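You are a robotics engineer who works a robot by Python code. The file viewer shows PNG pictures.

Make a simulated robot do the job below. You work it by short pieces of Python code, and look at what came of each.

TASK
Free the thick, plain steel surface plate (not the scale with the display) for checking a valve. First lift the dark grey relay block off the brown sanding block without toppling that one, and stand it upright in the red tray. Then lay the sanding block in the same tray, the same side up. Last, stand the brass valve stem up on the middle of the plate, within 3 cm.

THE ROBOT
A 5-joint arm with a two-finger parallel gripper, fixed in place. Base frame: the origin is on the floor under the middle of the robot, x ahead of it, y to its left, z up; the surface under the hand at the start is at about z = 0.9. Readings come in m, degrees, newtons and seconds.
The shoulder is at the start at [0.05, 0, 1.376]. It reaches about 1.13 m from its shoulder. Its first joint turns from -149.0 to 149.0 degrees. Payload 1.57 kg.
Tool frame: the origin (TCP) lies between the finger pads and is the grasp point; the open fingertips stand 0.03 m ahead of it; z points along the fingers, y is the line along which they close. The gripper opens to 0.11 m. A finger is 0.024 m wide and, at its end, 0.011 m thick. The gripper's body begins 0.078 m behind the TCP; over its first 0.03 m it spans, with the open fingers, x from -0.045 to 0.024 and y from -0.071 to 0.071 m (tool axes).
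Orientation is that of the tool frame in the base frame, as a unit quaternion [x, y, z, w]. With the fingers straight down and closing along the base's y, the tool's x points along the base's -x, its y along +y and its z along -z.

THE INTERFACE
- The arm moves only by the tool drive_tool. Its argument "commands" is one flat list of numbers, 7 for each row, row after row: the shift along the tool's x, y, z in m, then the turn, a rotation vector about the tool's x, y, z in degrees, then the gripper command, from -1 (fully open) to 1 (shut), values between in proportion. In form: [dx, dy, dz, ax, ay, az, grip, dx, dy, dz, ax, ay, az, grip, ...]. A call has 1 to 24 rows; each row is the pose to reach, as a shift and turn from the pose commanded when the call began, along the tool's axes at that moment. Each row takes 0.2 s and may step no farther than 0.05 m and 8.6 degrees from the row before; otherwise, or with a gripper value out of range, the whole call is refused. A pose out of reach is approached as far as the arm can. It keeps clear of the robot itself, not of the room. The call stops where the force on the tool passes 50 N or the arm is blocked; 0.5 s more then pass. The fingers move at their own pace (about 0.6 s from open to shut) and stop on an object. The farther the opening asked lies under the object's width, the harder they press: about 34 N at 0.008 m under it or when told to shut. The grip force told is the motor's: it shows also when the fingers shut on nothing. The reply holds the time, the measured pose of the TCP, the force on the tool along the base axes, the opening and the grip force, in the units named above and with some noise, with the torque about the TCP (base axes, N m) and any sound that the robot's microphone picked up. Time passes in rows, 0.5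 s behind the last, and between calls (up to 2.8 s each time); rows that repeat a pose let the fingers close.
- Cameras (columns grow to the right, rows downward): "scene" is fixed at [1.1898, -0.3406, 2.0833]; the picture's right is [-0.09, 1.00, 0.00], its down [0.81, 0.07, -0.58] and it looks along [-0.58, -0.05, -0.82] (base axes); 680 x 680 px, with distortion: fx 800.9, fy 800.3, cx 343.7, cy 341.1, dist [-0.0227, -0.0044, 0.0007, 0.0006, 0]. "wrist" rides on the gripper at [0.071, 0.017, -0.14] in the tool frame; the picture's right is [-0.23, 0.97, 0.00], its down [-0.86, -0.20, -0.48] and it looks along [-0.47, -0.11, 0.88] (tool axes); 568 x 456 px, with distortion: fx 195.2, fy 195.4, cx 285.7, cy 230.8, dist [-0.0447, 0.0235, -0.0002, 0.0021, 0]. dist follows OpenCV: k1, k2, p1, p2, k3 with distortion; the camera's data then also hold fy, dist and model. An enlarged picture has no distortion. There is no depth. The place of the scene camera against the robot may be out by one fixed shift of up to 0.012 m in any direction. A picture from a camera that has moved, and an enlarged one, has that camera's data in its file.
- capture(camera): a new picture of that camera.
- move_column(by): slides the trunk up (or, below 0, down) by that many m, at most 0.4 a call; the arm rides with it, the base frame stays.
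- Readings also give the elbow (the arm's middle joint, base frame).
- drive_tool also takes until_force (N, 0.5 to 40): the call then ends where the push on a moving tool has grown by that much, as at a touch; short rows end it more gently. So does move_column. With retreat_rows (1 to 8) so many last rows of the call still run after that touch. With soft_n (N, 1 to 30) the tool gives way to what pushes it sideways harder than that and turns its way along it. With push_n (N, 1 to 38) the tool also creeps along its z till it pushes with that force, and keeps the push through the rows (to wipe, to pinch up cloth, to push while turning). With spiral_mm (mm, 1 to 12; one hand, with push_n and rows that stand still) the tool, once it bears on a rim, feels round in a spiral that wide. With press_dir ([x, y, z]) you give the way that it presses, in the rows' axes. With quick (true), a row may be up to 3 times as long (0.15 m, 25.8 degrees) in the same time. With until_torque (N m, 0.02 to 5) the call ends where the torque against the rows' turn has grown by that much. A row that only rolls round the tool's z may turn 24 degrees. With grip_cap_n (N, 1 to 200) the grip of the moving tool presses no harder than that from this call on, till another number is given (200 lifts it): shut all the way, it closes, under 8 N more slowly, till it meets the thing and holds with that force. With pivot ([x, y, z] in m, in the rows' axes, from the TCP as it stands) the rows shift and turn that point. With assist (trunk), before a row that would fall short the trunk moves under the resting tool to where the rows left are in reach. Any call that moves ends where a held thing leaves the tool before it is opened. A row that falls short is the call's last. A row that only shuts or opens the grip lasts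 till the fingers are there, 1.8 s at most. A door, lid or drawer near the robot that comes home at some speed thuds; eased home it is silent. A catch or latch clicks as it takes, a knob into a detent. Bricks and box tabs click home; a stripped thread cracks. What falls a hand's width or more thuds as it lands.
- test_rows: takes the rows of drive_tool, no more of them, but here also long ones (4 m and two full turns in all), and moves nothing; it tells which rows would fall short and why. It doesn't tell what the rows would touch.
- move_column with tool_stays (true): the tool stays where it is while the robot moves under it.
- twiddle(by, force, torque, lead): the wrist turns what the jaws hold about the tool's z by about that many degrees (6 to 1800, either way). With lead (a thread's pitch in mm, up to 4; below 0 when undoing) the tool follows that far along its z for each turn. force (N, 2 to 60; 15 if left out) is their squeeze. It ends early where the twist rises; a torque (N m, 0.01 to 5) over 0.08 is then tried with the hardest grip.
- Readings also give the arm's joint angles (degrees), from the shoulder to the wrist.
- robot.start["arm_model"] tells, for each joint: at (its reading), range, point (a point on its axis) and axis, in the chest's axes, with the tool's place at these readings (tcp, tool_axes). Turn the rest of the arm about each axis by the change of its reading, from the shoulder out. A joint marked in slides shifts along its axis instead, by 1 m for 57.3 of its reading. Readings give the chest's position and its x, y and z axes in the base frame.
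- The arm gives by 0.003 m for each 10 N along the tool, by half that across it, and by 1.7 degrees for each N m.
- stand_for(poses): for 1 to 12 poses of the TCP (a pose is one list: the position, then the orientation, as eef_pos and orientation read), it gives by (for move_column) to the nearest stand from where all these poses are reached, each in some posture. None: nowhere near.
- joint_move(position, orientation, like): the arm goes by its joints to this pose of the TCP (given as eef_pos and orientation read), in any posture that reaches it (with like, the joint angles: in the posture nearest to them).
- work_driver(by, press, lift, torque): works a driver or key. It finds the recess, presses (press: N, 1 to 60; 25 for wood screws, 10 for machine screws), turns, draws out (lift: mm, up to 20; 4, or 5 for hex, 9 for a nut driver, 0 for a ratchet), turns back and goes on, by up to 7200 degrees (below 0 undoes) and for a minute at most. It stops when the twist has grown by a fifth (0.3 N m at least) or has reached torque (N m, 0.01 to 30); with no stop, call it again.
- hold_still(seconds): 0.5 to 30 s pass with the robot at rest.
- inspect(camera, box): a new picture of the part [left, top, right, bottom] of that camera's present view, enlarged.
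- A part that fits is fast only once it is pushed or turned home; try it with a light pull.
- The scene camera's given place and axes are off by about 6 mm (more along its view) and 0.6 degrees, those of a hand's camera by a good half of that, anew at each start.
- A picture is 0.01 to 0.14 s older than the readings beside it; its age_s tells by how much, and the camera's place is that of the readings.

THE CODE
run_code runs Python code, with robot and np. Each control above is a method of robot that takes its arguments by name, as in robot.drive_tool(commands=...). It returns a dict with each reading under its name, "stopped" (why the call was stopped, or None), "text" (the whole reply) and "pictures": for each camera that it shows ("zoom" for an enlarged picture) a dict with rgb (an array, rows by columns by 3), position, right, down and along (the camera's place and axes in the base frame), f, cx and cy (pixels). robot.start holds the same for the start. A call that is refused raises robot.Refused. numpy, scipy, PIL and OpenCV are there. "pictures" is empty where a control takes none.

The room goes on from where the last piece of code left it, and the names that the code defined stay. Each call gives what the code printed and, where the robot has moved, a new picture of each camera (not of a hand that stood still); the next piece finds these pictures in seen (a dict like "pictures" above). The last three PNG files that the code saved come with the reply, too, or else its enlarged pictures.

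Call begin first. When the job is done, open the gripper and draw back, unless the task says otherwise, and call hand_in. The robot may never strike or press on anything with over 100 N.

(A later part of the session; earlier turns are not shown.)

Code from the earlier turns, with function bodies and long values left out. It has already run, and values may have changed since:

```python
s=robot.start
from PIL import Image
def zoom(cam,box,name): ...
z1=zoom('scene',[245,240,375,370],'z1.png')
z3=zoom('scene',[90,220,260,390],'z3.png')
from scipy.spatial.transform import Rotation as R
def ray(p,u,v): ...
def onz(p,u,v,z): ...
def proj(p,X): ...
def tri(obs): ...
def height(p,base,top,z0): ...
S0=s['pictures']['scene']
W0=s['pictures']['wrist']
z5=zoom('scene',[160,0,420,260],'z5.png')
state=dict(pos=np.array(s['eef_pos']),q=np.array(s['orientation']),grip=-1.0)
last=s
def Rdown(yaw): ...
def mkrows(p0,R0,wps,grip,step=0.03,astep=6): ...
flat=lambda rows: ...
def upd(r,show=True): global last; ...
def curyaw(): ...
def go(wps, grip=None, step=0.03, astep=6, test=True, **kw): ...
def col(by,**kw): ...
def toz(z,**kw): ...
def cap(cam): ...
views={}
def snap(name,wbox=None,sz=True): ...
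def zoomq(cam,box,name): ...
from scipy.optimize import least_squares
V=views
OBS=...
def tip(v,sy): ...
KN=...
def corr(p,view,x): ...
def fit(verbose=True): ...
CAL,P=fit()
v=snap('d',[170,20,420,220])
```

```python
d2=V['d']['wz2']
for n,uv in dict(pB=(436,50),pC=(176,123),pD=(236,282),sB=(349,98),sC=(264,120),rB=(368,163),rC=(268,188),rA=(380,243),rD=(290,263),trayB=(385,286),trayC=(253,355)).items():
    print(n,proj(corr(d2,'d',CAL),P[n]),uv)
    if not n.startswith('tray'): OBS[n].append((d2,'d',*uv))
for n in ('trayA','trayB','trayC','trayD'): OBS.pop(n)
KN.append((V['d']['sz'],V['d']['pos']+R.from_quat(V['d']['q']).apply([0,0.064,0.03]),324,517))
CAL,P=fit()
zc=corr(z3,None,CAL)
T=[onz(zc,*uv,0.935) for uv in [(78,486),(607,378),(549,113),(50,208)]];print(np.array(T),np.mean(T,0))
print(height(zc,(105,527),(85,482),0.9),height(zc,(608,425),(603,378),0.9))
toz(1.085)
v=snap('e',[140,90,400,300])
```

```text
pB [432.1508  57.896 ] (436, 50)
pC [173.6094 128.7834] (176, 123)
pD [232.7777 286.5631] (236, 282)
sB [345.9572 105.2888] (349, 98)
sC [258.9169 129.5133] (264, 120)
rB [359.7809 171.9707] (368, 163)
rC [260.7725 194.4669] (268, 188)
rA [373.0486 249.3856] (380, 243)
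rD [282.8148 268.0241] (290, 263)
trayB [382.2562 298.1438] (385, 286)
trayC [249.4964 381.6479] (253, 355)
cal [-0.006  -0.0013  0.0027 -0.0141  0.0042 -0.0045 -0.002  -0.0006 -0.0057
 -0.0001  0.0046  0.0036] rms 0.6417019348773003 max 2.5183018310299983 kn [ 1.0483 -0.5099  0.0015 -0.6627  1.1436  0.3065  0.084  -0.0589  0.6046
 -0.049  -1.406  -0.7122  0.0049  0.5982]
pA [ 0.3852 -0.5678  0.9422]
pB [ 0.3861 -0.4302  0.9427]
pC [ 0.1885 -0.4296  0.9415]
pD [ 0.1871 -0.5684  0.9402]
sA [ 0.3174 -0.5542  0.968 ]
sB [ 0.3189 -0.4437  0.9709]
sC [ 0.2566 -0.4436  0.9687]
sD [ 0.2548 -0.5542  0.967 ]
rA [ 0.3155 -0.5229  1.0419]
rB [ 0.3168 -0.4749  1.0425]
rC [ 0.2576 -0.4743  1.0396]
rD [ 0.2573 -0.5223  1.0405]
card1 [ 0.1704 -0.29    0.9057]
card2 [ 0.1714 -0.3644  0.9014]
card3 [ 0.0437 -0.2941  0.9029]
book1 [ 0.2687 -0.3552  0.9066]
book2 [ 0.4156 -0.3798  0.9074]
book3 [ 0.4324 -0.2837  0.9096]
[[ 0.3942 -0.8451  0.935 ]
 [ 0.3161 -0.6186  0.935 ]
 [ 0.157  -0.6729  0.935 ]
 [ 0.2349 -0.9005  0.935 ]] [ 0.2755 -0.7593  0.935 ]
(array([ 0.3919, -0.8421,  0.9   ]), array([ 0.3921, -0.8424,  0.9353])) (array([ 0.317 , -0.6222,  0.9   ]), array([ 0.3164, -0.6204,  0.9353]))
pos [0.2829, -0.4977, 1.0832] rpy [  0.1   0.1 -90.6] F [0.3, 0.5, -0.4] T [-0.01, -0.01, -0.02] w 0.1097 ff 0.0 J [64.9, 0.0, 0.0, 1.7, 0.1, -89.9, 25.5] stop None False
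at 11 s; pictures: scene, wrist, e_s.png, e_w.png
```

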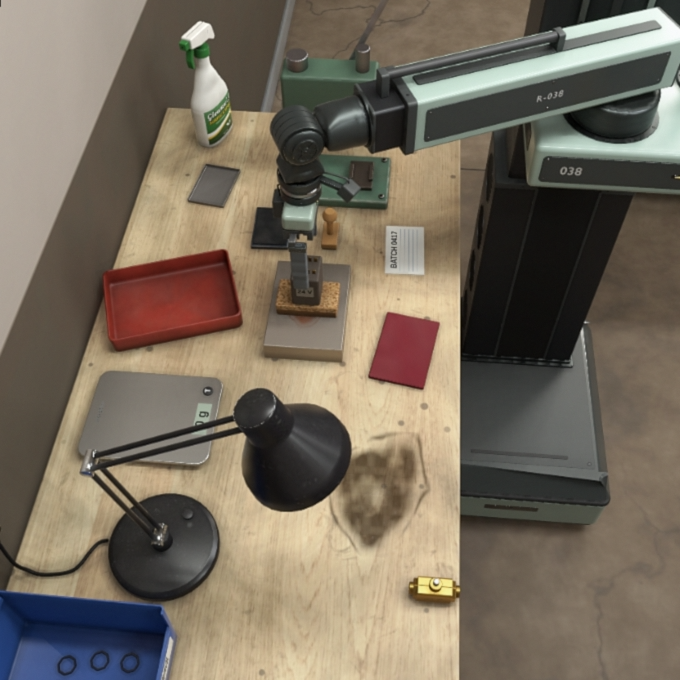

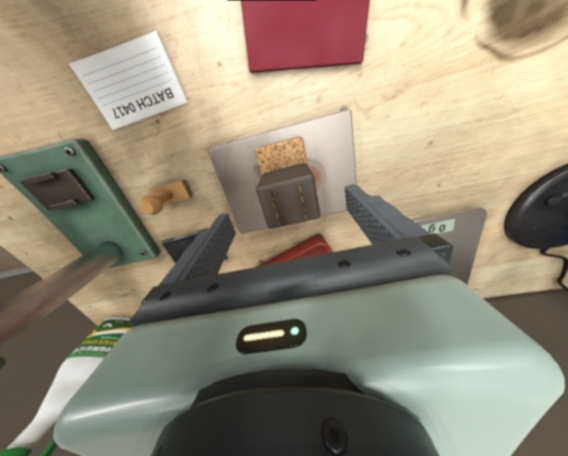

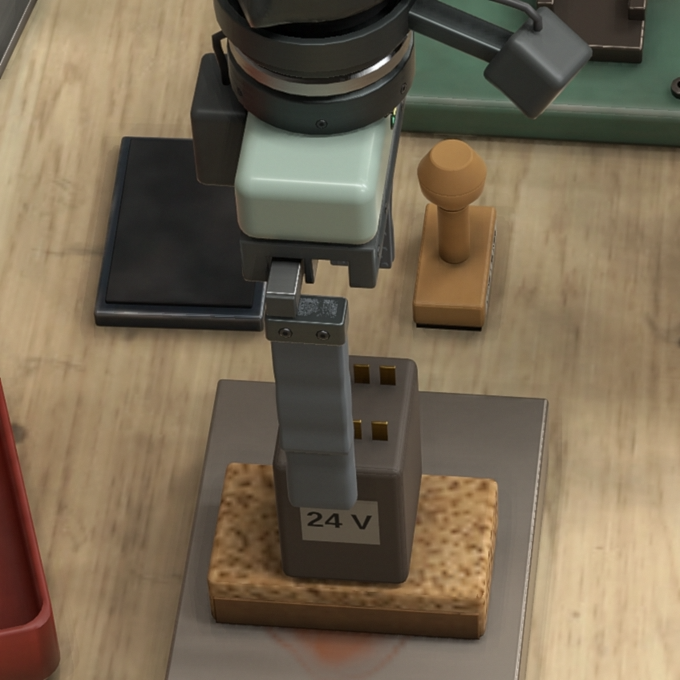

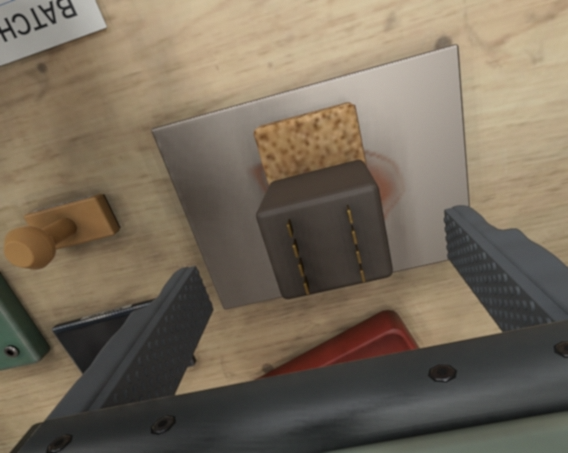

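```python
e=V['e']['wz'];ec=corr(e,'e',CAL)
for n,uv in dict(pB=(458,44),pC=(152,130),pD=(223,310),rB=(380,181),rC=(256,215),rA=(393,276),rD=(283,300)).items():
    print(n,proj(ec,P[n]),uv)
Rt=R.from_quat(V['e']['q'])
for sx in(-.01,.01):
  for sy in(-.055,.055): print(sx,sy,proj(ec,V['e']['pos']+Rt.apply([sx,sy,0.03])))
go([(0.2865,-0.4986,-90.7)])
toz(1.016,until_force=6)
v=snap('f',[140,90,400,300])
```

```text
pB [460.1357  46.4447] (458, 44)
pC [152.6038 130.669 ] (152, 130)
pD [224.378  311.1795] (223, 310)
rB [380.6295 185.9268] (380, 181)
rC [255.6014 213.6814] (256, 215)
rA [394.1181 279.9771] (393, 276)
rD [283.1061 302.1523] (283, 300)
-0.01 -0.055 [214.3148 300.3763]
-0.01 0.055 [441.473  251.5805]
0.01 -0.055 [199.4026 263.2986]
0.01 0.055 [437.3055 209.598 ]
pos [0.2872, -0.4995, 1.0853] rpy [  0.1   0.1 -90.5] F [-1.0, 0.6, 0.2] T [0.01, 0.02, 0.0] w 0.1097 ff 0.0 J [64.6, 0.0, 0.0, 1.9, 0.1, -89.9, 25.8] stop None False
pos [0.2878, -0.4998, 1.0157] rpy [  0.1   0.1 -90.5] F [-0.7, -0.3, 0.2] T [0.01, -0.01, 0.01] w 0.1097 ff 0.1 J [64.6, 0.0, 0.0, 1.8, 0.1, -89.9, 25.8] stop None False
at 16 s; pictures: scene, wrist, f_s.png, f_w.png
```

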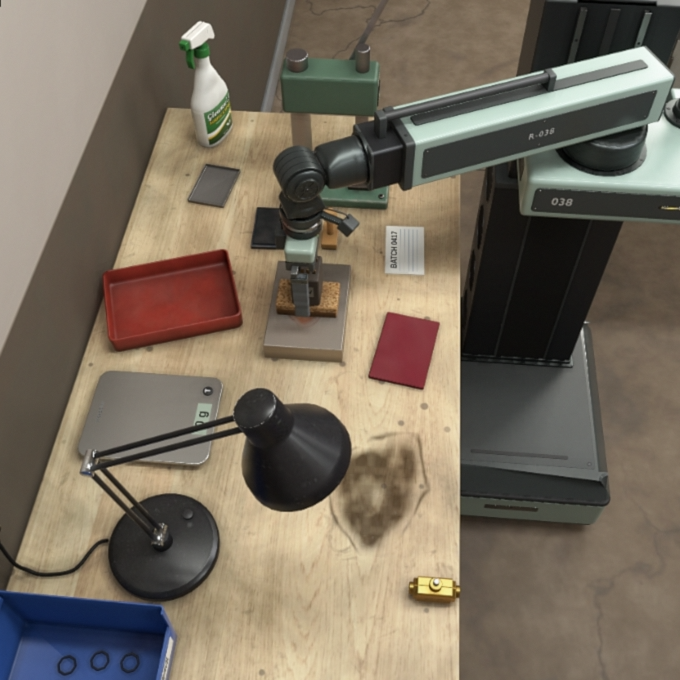

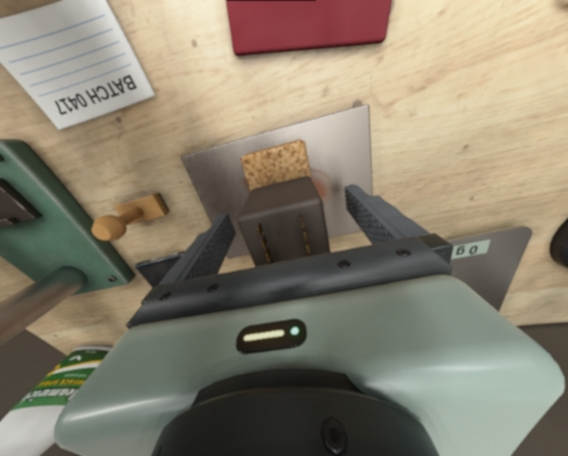

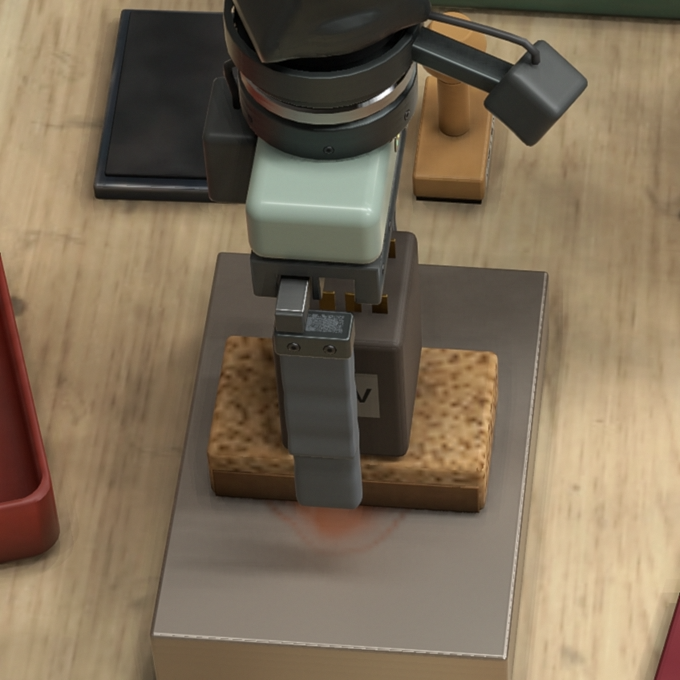

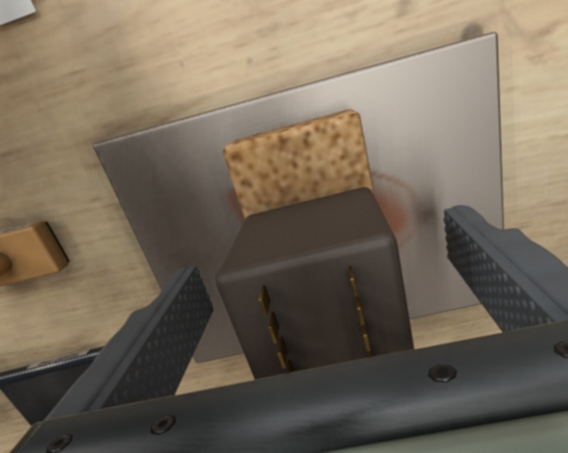

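```python
def g_for(w): return float(np.clip(1-2*w/0.11,-1,1))
def grip(g,n=3,**kw):
    state['grip']=g
    return upd(robot.drive_tool(commands=[0,0,0,0,0,0,g]*n,**kw))
go([(0.286,-0.499,-90.6)],grip=g_for(0.072))
grip(g_for(0.072))
v=snap('g',[140,90,400,300],sz=False)
```

```text
pos [0.2857, -0.4983, 1.015] rpy [  0.3   0.  -91. ] F [0.0, 0.3, 0.2] T [0.01, 0.03, 0.0] w 0.0721 ff 0.0 J [64.8, 0.0, 0.0, 1.8, 0.1, -89.9, 26.2] stop None False
pos [0.2858, -0.4983, 1.015] rpy [  0.2   0.  -90.9] F [-0.8, 0.2, 0.0] T [-0.04, 0.0, 0.0] w 0.0721 ff 0.1 J [64.8, 0.0, 0.0, 1.8, 0.1, -89.9, 26.2] stop None False
at 18 s; pictures: scene, wrist, g_w.png
```

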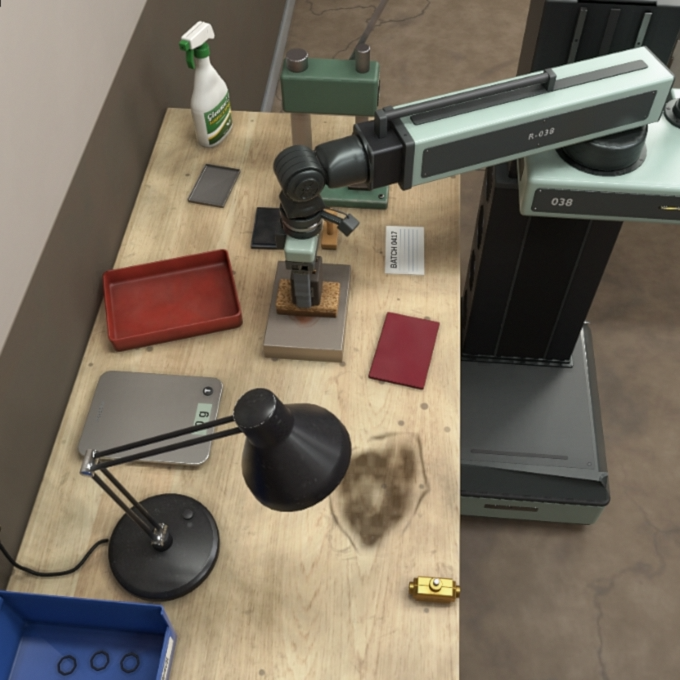

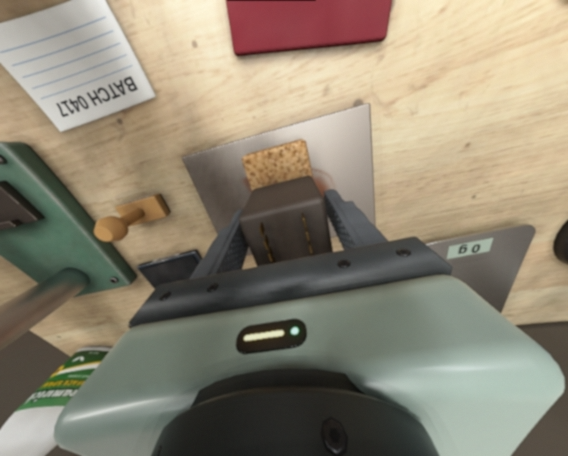

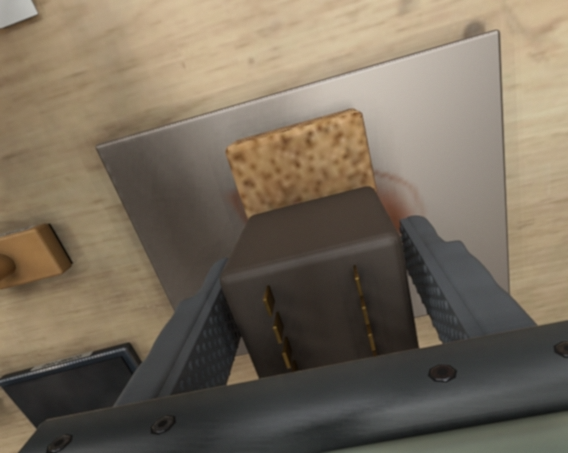

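```python
grip(1.0,n=7,grip_cap_n=20)
zg=state['pos'][2]
if 0.05<last['width']<0.066:
    col(0.02)
    upd(robot.hold_still(seconds=1))
v=snap('h',[140,90,400,300])
```

```text
pos [0.2858, -0.4983, 1.015] rpy [  0.2   0.  -91. ] F [1.1, 0.5, 0.0] T [0.02, -0.02, 0.05] w 0.06 ff 19.3 J [64.7, 0.0, 0.0, 1.8, 0.1, -89.9, 26.2] stop None False
pos [0.2852, -0.4987, 1.0356] rpy [  0.2   0.  -91. ] F [0.3, 0.2, -1.8] T [0.03, -0.01, 0.02] w 0.06 ff 19.3 J [64.8, 0.0, 0.0, 1.8, 0.1, -89.9, 26.2] stop None False
pos [0.2853, -0.4986, 1.0355] rpy [  0.2   0.  -90.9] F [0.2, -0.4, -1.7] T [0.02, 0.01, 0.0] w 0.06 ff 19.4 J [64.7, 0.0, 0.0, 1.8, 0.1, -89.9, 26.2] stop None False
at 22 s; pictures: scene, wrist, h_s.png, h_w.png
```

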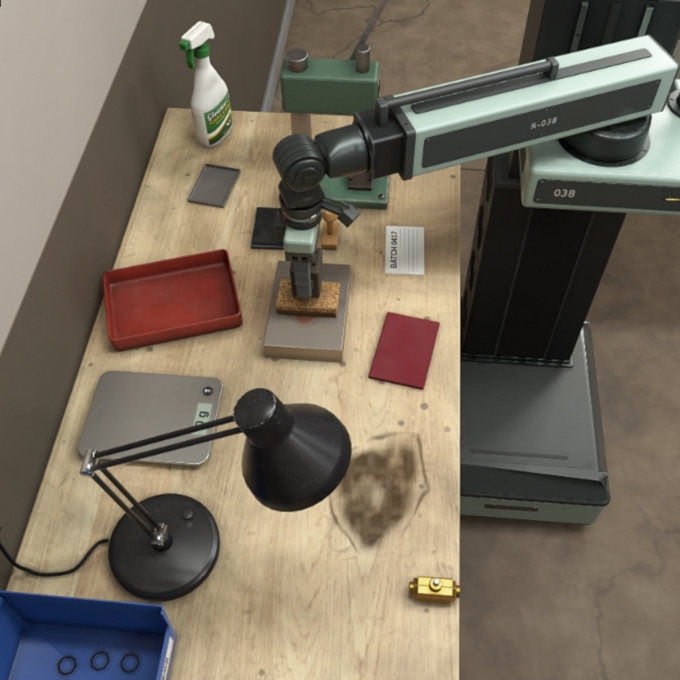

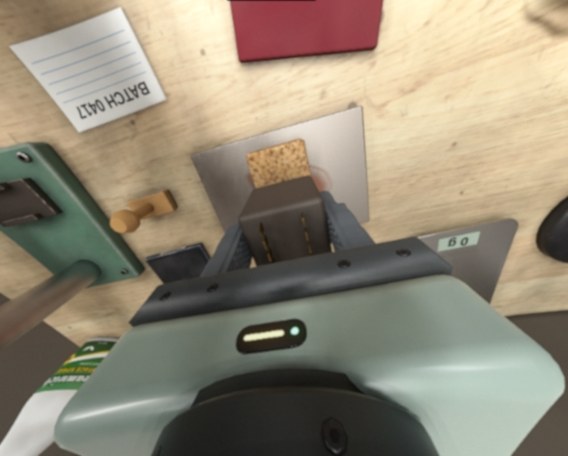

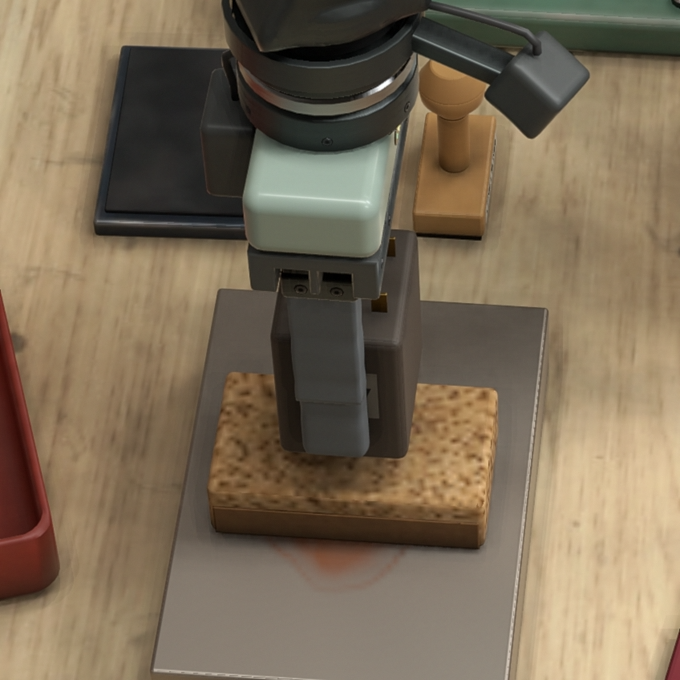

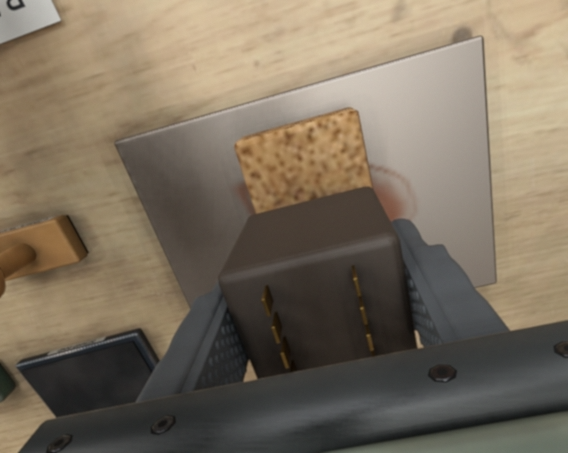

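```python
toz(1.06)
TC=np.array([0.2765,-0.758]);ta=19.1;U=np.array([-np.sin(np.radians(ta)),np.cos(np.radians(ta))]);VV=np.array([U[1],-U[0]])
pr=TC-0.064*U;print(pr)
go([(pr[0],pr[1],-90+ta)],step=0.02)
v=snap('i',[120,40,440,296])
```

```text
pos [0.2861, -0.4992, 1.0611] rpy [  0.3   0.  -90.9] F [-0.3, 0.1, -1.9] T [-0.02, -0.05, 0.03] w 0.06 ff 18.9 J [64.7, 0.0, 0.0, 1.8, 0.1, -89.9, 26.2] stop None False
[ 0.2974 -0.8185]
pos [0.2962, -0.8187, 1.0593] rpy [  0.    0.  -70.6] F [0.3, 0.2, -1.2] T [-0.02, 0.01, 0.0] w 0.06 ff 19.0 J [73.2, 0.0, 0.0, 19.2, 0.0, -90.0, -2.6] stop None False
at 27 s; pictures: scene, wrist, i_s.png, i_w.png
```

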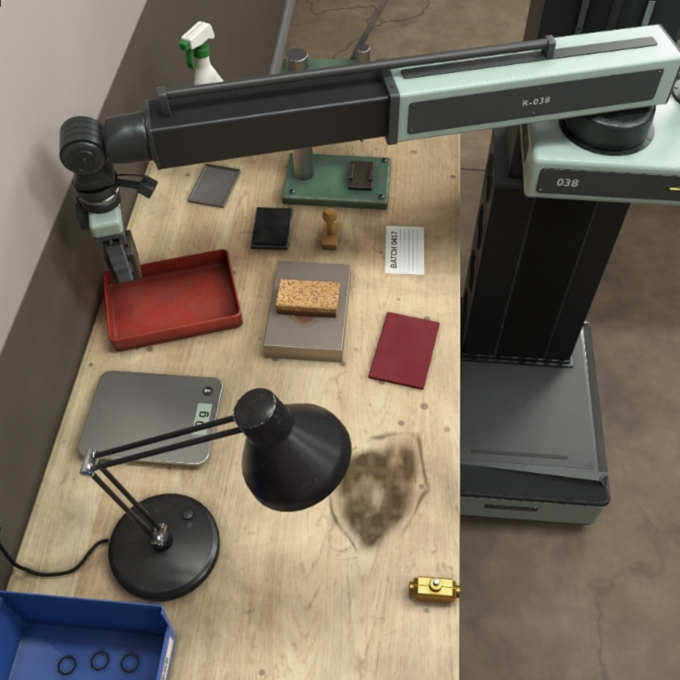

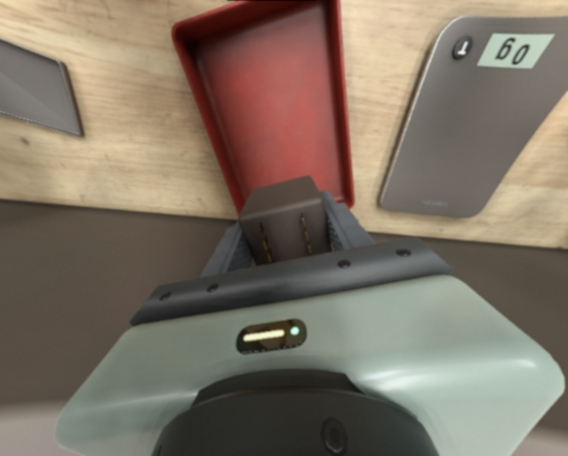

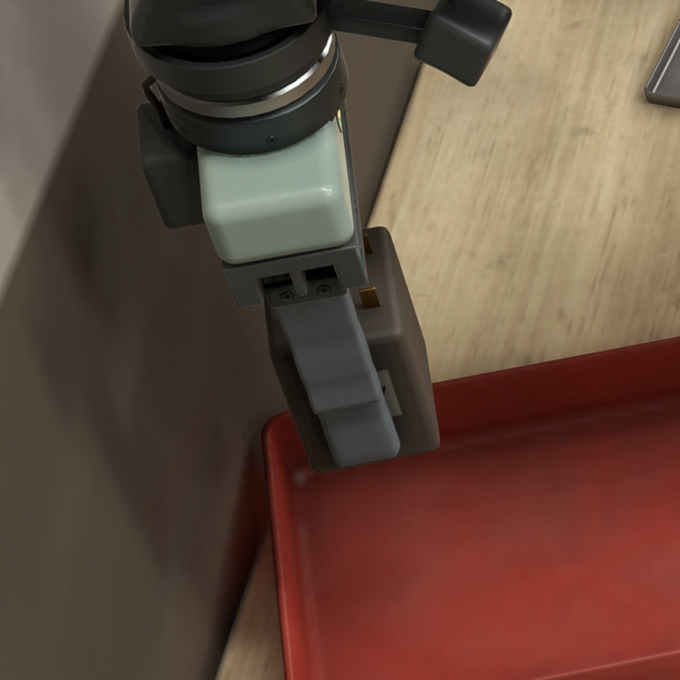

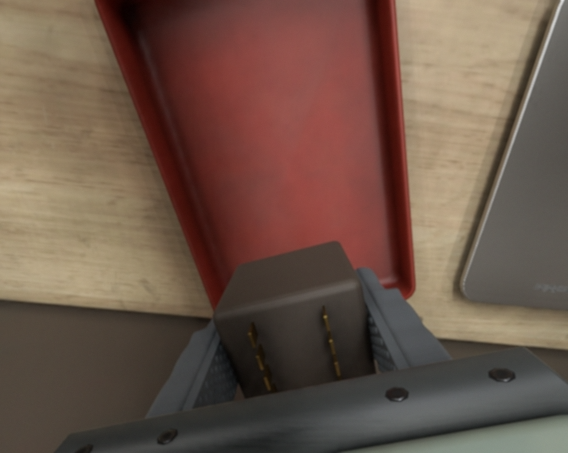

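```python
wc=corr(V['i']['wz'],'i',CAL);wr=corr(V['i']['w'],'i',CAL)
for p,uv in [(wc,(415,290)),(wc,(405,299)),(wc,(398,10)),(wc,(211,305)),(wc,(96,2)),(wr,(175,23)),(wr,(215,7))]:
    X=onz(p,*uv,0.937);d=X[:2]-TC;print(uv,X,'u',round(d@U,4),'v',round(d@VV,4))
d=state['pos'][:2]-TC;print(d@U,d@VV)
toz(0.975,until_force=4)
v=snap('j',[120,40,440,296])
```

```text
(415, 290) [ 0.3992 -0.8356  0.937 ] u -0.1135 v 0.0905
(405, 299) [ 0.3929 -0.8444  0.937 ] u -0.1198 v 0.0818
(398, 10) [ 0.3411 -0.665   0.937 ] u 0.0667 v 0.0915
(211, 305) [ 0.2284 -0.8679  0.937 ] u -0.0881 v -0.0814
(96, 2) [ 0.163  -0.6805  0.937 ] u 0.1104 v -0.0819
(175, 23) [ 0.1673 -0.6671  0.937 ] u 0.1216 v -0.0735
(215, 7) [ 0.2082 -0.6516  0.937 ] u 0.1229 v -0.0297
-0.06380459157785044 -0.0012466328985282454
pos [0.2973, -0.8159, 0.9773] rpy [  0.1   0.1 -70.8] F [-0.4, -0.5, -1.5] T [0.04, -0.02, 0.01] w 0.06 ff 19.2 J [73.2, 0.0, 0.0, 19.1, 0.0, -90.0, -2.4] stop None False
at 32 s; pictures: scene, wrist, j_s.png, j_w.png
```

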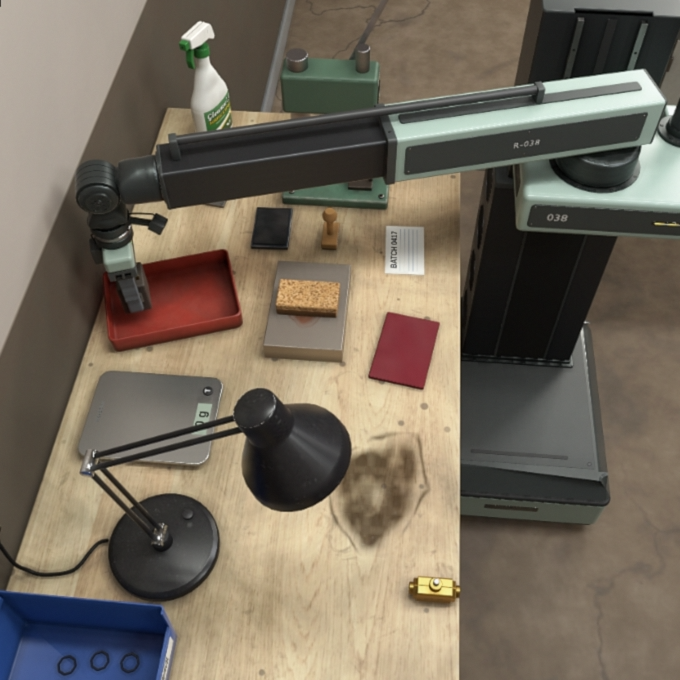

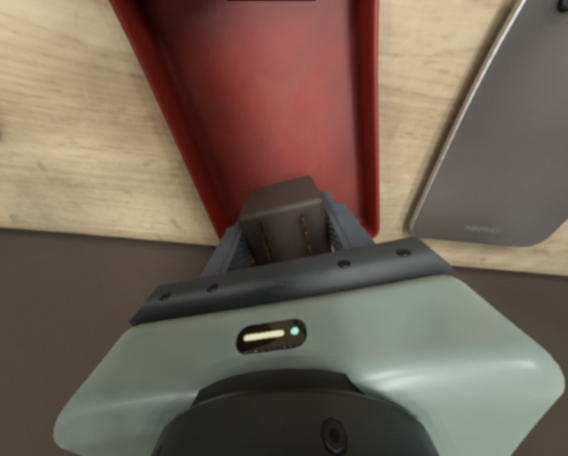

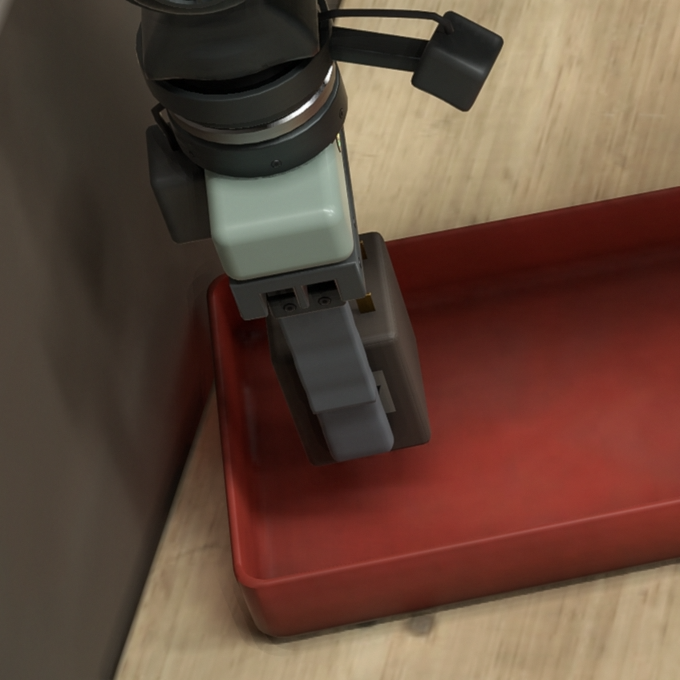

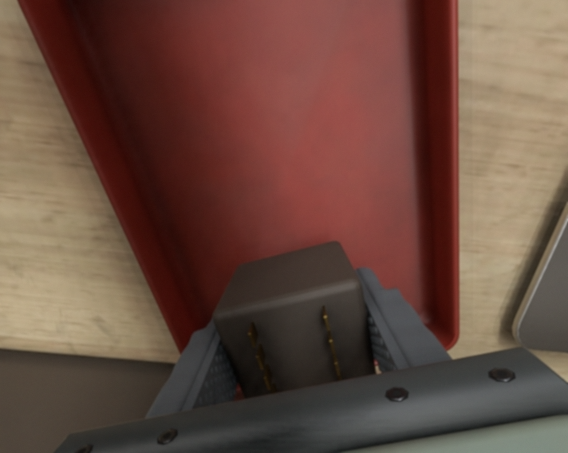

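```python
toz(0.960,until_force=3)
for i in range(8):
    r=col(-0.003,until_force=3)
    f=robot.hold_still(seconds=0.5)['force'];print(f)
    if r['stopped'] or f[2]>-0.3: break
v=snap('k',[120,40,440,296])
```

```text
pos [0.2972, -0.8171, 0.9595] rpy [  0.1   0.1 -70.8] F [0.7, -0.7, -1.4] T [-0.01, -0.06, -0.01] w 0.06 ff 19.1 J [73.2, 0.0, 0.0, 19.2, 0.0, -90.0, -2.4] stop None False
pos [0.2964, -0.8178, 0.955] rpy [  0.1   0.1 -70.8] F [0.1, -0.7, -0.3] T [0.02, -0.02, -0.04] w 0.06 ff 19.2 J [73.2, 0.0, 0.0, 19.2, 0.0, -90.0, -2.4] stop None False
[1.0, 0.2, -1.9]
pos [0.297, -0.8167, 0.9533] rpy [  0.1   0.1 -70.8] F [0.0, -1.5, -1.3] T [-0.02, -0.01, -0.01] w 0.06 ff 18.8 J [73.2, 0.0, 0.0, 19.1, 0.0, -90.0, -2.4] stop None False
[-0.2, 0.1, -0.8]
pos [0.2983, -0.8174, 0.9509] rpy [  0.1   0.1 -70.8] F [-0.1, 0.6, -1.8] T [0.0, 0.02, -0.02] w 0.06 ff 19.4 J [73.2, 0.0, 0.0, 19.1, 0.0, -90.0, -2.4] stop None False
[-0.1, 0.6, -1.0]
pos [0.298, -0.817, 0.951] rpy [  0.1   0.1 -70.8] F [-0.3, 0.6, -1.5] T [-0.02, 0.01, -0.03] w 0.06 ff 19.4 J [73.2, 0.0, 0.0, 19.1, 0.0, -90.0, -2.4] stop the force on the tool changed by as much as was asked; the commanded pose is now the measured one False
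[0.9, 0.0, -1.8]
at 39 s; pictures: scene, wrist, k_s.png, k_w.png
```

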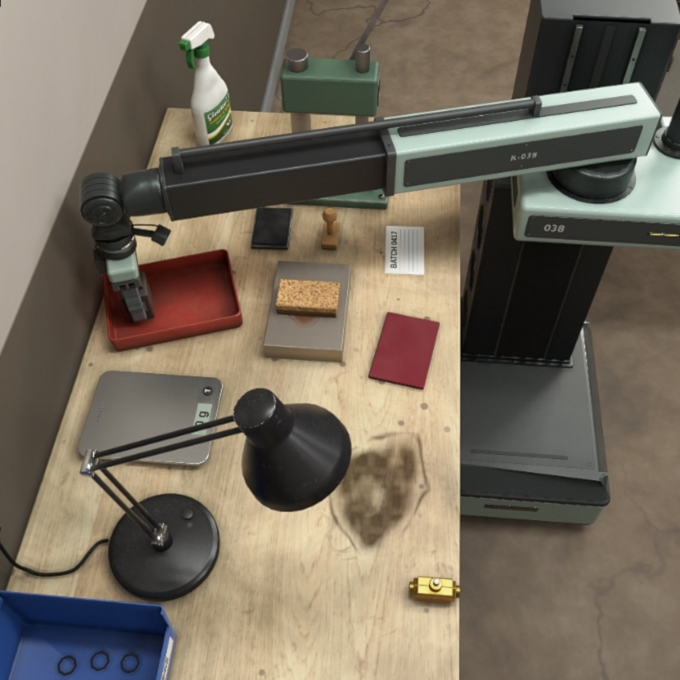

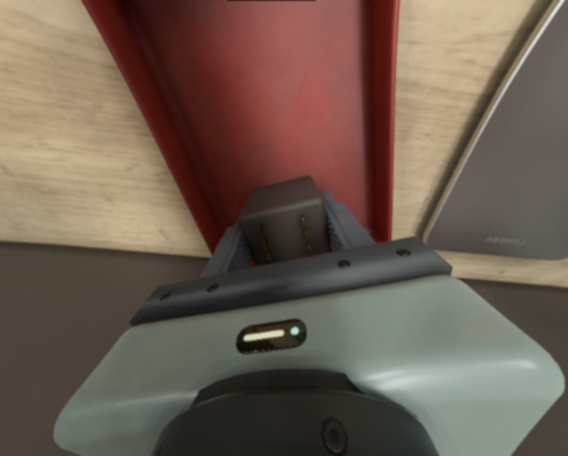

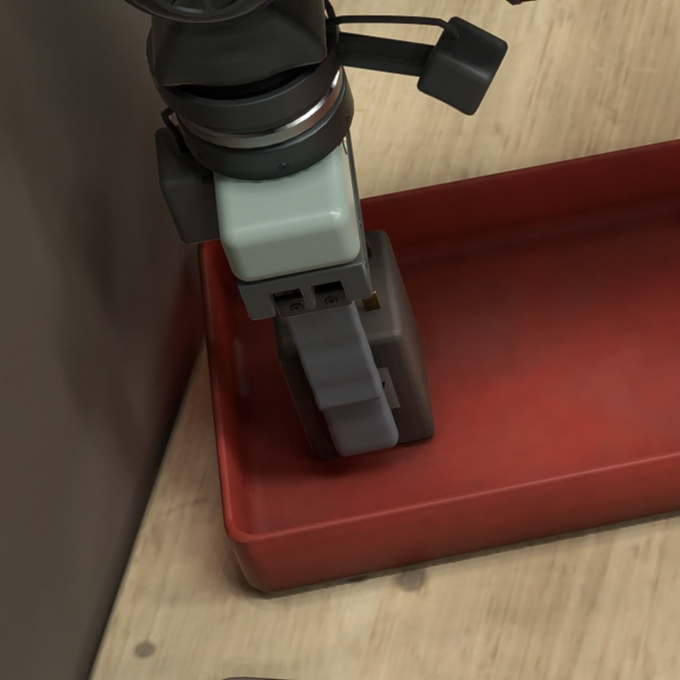

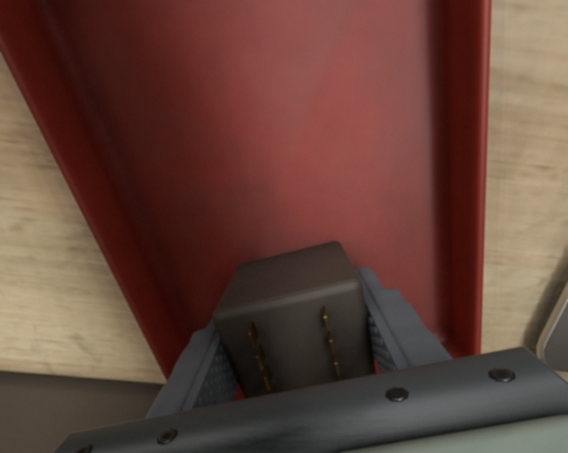

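```python
for i in range(4):
    r=col(-0.001)
    r=upd(robot.hold_still(seconds=1.0))
    if r['force'][2]>-0.3: break
```

```text
pos [0.2967, -0.8171, 0.9493] rpy [  0.1   0.1 -70.8] F [0.2, -0.5, 5.0] T [0.0, 0.01, 0.02] w 0.06 ff 19.1 J [73.2, 0.0, 0.0, 19.1, 0.0, -90.0, -2.4] stop None False
pos [0.2967, -0.8171, 0.9493] rpy [  0.1   0.1 -70.8] F [-1.0, 0.2, 6.4] T [0.02, 0.0, 0.0] w 0.06 ff 19.1 J [73.2, 0.0, 0.0, 19.1, 0.0, -90.0, -2.4] stop None False
at 41 s; pictures: scene, wrist
```

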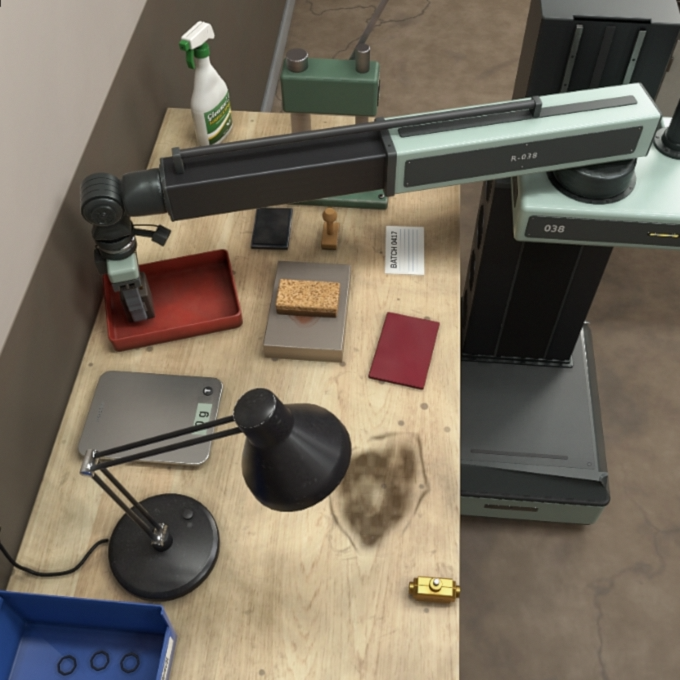

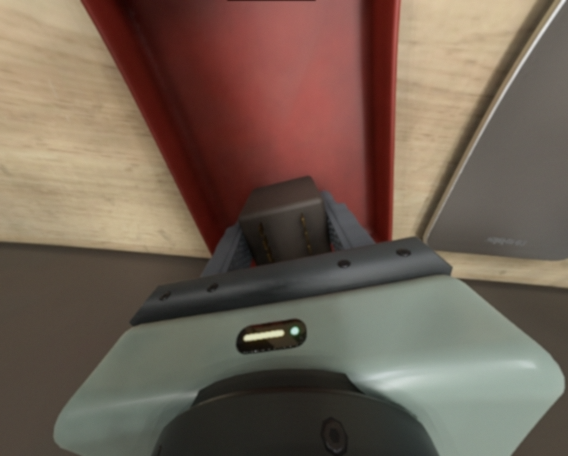

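```python
grip(g_for(0.085),n=5)
if last['width']>0.08:
    toz(0.98,until_force=5)
    toz(1.07)
    snap('l',[120,40,440,296],sz=False)
    go([(0.2865,-0.499,-90.8)],grip=g_for(0.095))
    go([(0.2865,-0.499,-90.8)])
    toz(1.015)
    snap('m',[140,90,400,300],sz=False)
    zoomq('scene',[90,210,370,390],'m_s.png')
```

```text
pos [0.2967, -0.8171, 0.9488] rpy [  0.1   0.1 -70.8] F [0.7, 0.5, 0.1] T [-0.04, 0.02, -0.02] w 0.0848 ff 0.1 J [73.2, 0.0, 0.0, 19.1, 0.0, -90.0, -2.4] stop None False
pos [0.2964, -0.8162, 0.98] rpy [  0.1   0.1 -70.8] F [-0.5, 0.1, -0.8] T [0.0, 0.02, 0.0] w 0.0848 ff 0.1 J [73.2, 0.0, 0.0, 19.1, 0.0, -90.0, -2.4] stop None False
pos [0.2962, -0.8171, 1.0704] rpy [  0.1   0.1 -70.8] F [-0.1, 0.2, -0.1] T [0.01, -0.02, 0.01] w 0.0848 ff 0.0 J [73.2, 0.0, 0.0, 19.1, 0.0, -90.0, -2.4] stop None False
pos [0.2872, -0.4999, 1.0704] rpy [ -0.2  -0.1 -90.8] F [-0.2, -0.6, 0.0] T [0.0, -0.04, -0.01] w 0.0947 ff 0.1 J [64.6, 0.0, 0.0, 1.9, -0.2, -90.0, 26.1] stop None False
pos [0.2862, -0.4981, 1.0699] rpy [ -0.2  -0.  -90.8] F [-0.1, -0.6, 0.4] T [-0.02, -0.02, -0.03] w 0.0947 ff 0.0 J [64.6, 0.0, 0.0, 1.9, -0.1, -90.1, 26.1] stop None False
pos [0.2862, -0.4988, 1.0133] rpy [ -0.2  -0.  -90.8] F [0.6, 0.4, -0.2] T [0.02, -0.05, 0.01] w 0.0947 ff 0.1 J [64.6, 0.0, 0.0, 1.9, -0.1, -90.1, 26.1] stop None False
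at 51 s; pictures: scene, wrist, l_w.png, m_w.png, m_s.png
```

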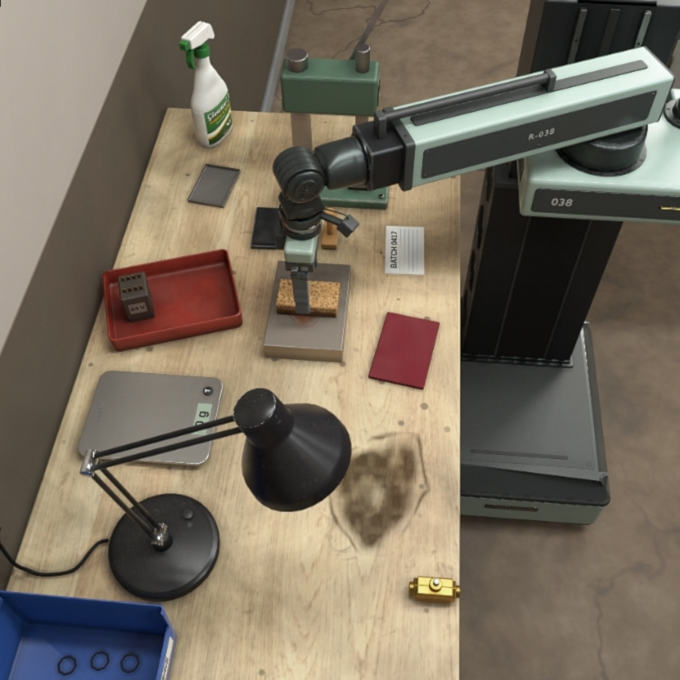

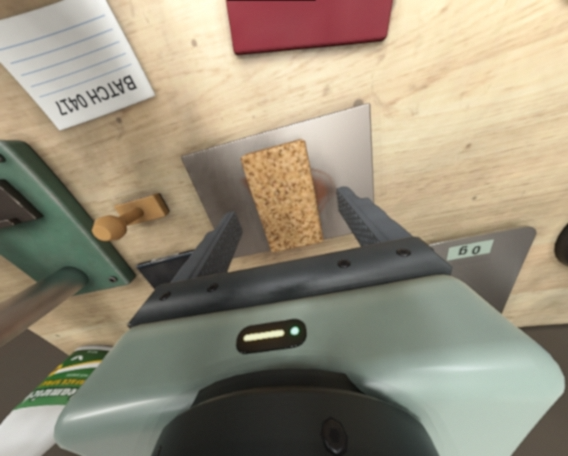

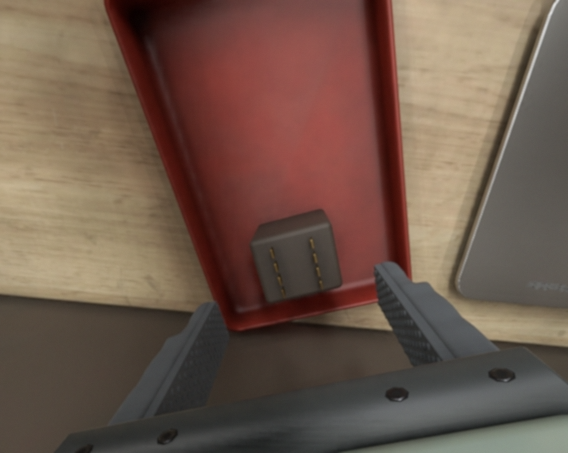

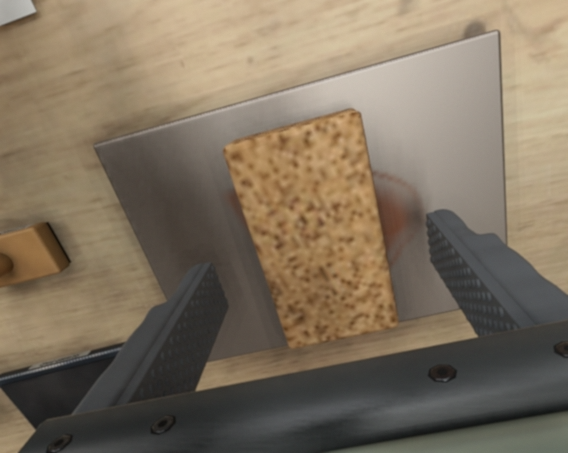

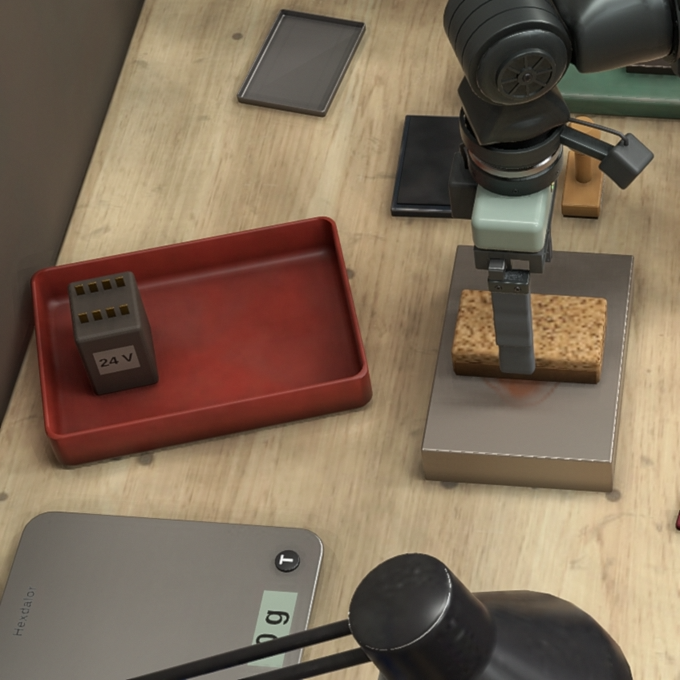

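```python
wc=corr(V['m']['wz'],'m',CAL)
C=np.array([onz(wc,*uv,0.967) for uv in [(360,108),(222,147),(288,348),(398,326)]]);print(C,C.mean(0))
wc=corr(V['l']['wz'],'l',CAL)
for uv,z in [((252,241),.976),((333,223),.976),((342,288),.976),((267,304),.976),((232,331),.937),((330,313),.937)]:
    X=onz(wc,*uv,z);d=X[:2]-TC;print(uv,X,'u',round(d@U,4),'v',round(d@VV,4))
toz(0.9765,until_force=3)
grip(g_for(0.075))
v=snap('n',[140,90,400,300])
```

```text
[[ 0.3174 -0.4443  0.967 ]
 [ 0.2553 -0.4448  0.967 ]
 [ 0.2538 -0.5547  0.967 ]
 [ 0.3163 -0.5553  0.967 ]] [ 0.2857 -0.4998  0.967 ]
(252, 241) [ 0.2634 -0.8017  0.976 ] u -0.037 v -0.0267
(333, 223) [ 0.3178 -0.7838  0.976 ] u -0.0379 v 0.0306
(342, 288) [ 0.3318 -0.8293  0.976 ] u -0.0855 v 0.0289
(267, 304) [ 0.2769 -0.8481  0.976 ] u -0.0853 v -0.0291
(232, 331) [ 0.2444 -0.8952  0.937 ] u -0.1191 v -0.0753
(330, 313) [ 0.3321 -0.8675  0.937 ] u -0.1217 v 0.0167
pos [0.287, -0.5002, 0.9788] rpy [ -0.2  -0.  -90.8] F [0.0, -0.8, -0.1] T [0.0, 0.03, -0.03] w 0.0947 ff 0.1 J [64.6, 0.0, 0.0, 1.9, -0.1, -90.1, 26.1] stop None False
pos [0.2869, -0.5002, 0.9789] rpy [ -0.1   0.1 -90.6] F [0.6, -0.1, 0.5] T [0.01, 0.0, 0.03] w 0.0798 ff 0.0 J [64.6, 0.0, 0.0, 1.9, -0.1, -90.1, 26.1] stop None False
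at 56 s; pictures: scene, wrist, n_s.png, n_w.png
```

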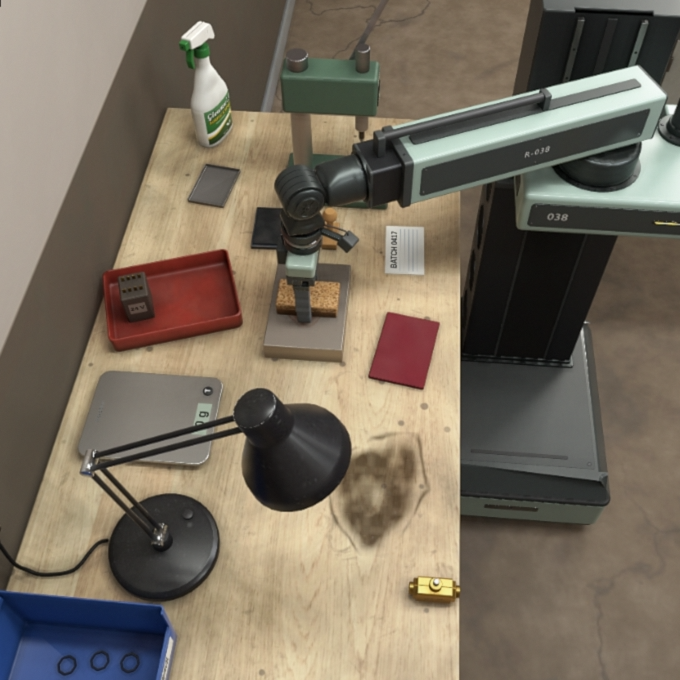

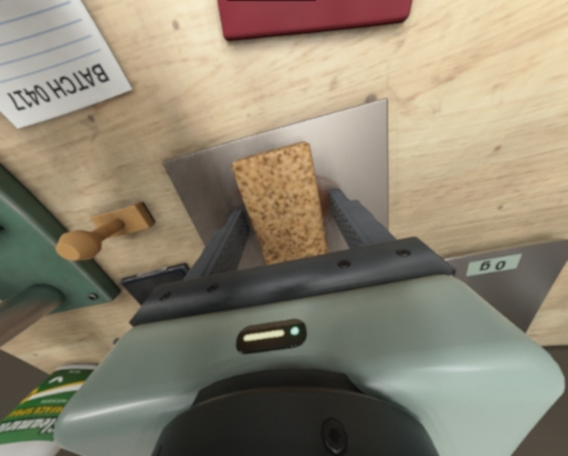

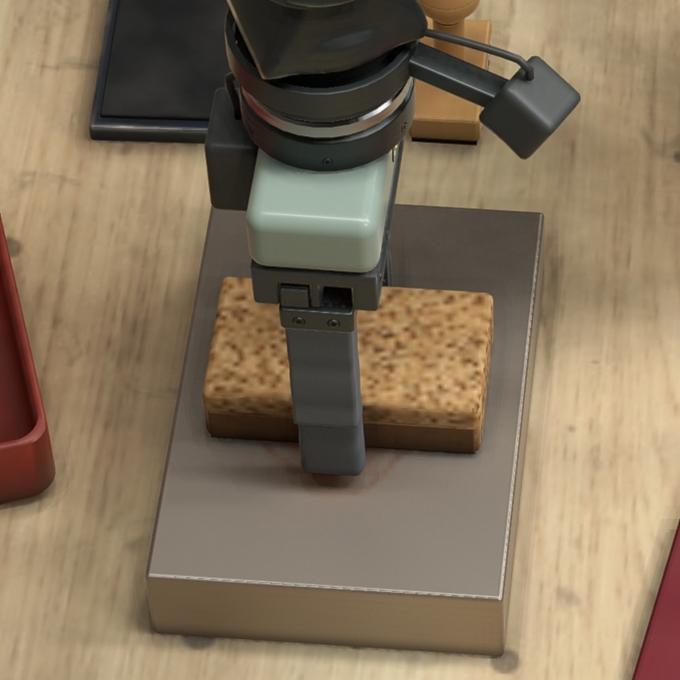

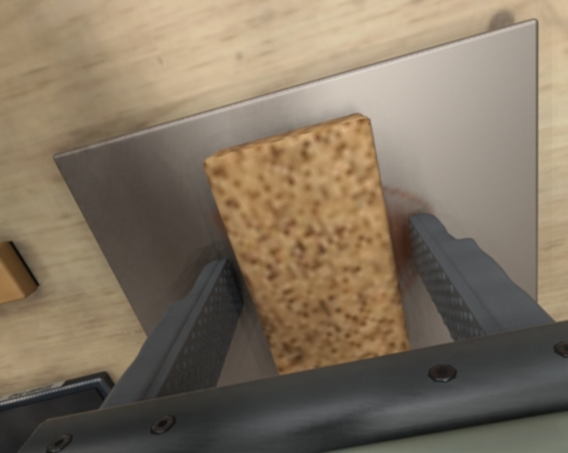

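```python
go([(0.2858,-0.4995,-90.6)])
col(-0.003,until_force=3)
grip(1.0,n=8,grip_cap_n=15)
zg2=state['pos'][2];pg2=state['pos'].copy()
if 0.055<last['width']<0.07:
    col(0.025)
    upd(robot.hold_still(seconds=1))
v=snap('o',[140,90,400,300])
```

```text
pos [0.2867, -0.4986, 0.9784] rpy [ -0.1  -0.1 -90.6] F [-0.2, 0.3, -0.2] T [0.02, 0.01, 0.03] w 0.0746 ff 0.2 J [64.6, 0.0, 0.0, 1.8, -0.1, -90.1, 26.1] stop None False
pos [0.287, -0.4985, 0.9763] rpy [ -0.1   0.1 -90.6] F [1.0, -0.1, -0.4] T [0.01, -0.03, -0.01] w 0.0746 ff 0.0 J [64.6, 0.0, 0.0, 1.8, -0.1, -90.1, 26.0] stop None False
pos [0.287, -0.4985, 0.9764] rpy [ -0.1   0.1 -90.6] F [-0.3, 0.2, 0.1] T [-0.03, 0.02, 0.0] w 0.0617 ff 13.1 J [64.6, 0.0, 0.0, 1.8, -0.1, -90.1, 26.0] stop None False
pos [0.2864, -0.4986, 1.0009] rpy [ -0.1   0.1 -90.6] F [0.7, -1.2, 1.0] T [-0.03, -0.01, 0.0] w 0.0623 ff 0.0 J [64.6, 0.0, 0.0, 1.8, -0.1, -90.1, 26.0] stop None False
pos [0.2863, -0.4986, 1.0008] rpy [ -0.1   0.1 -90.6] F [0.1, 0.3, -0.2] T [0.0, -0.03, -0.01] w 0.0533 ff 0.1 J [64.7, 0.0, 0.0, 1.8, -0.1, -90.1, 26.0] stop None False
at 62 s; pictures: scene, wrist, o_s.png, o_w.png
```

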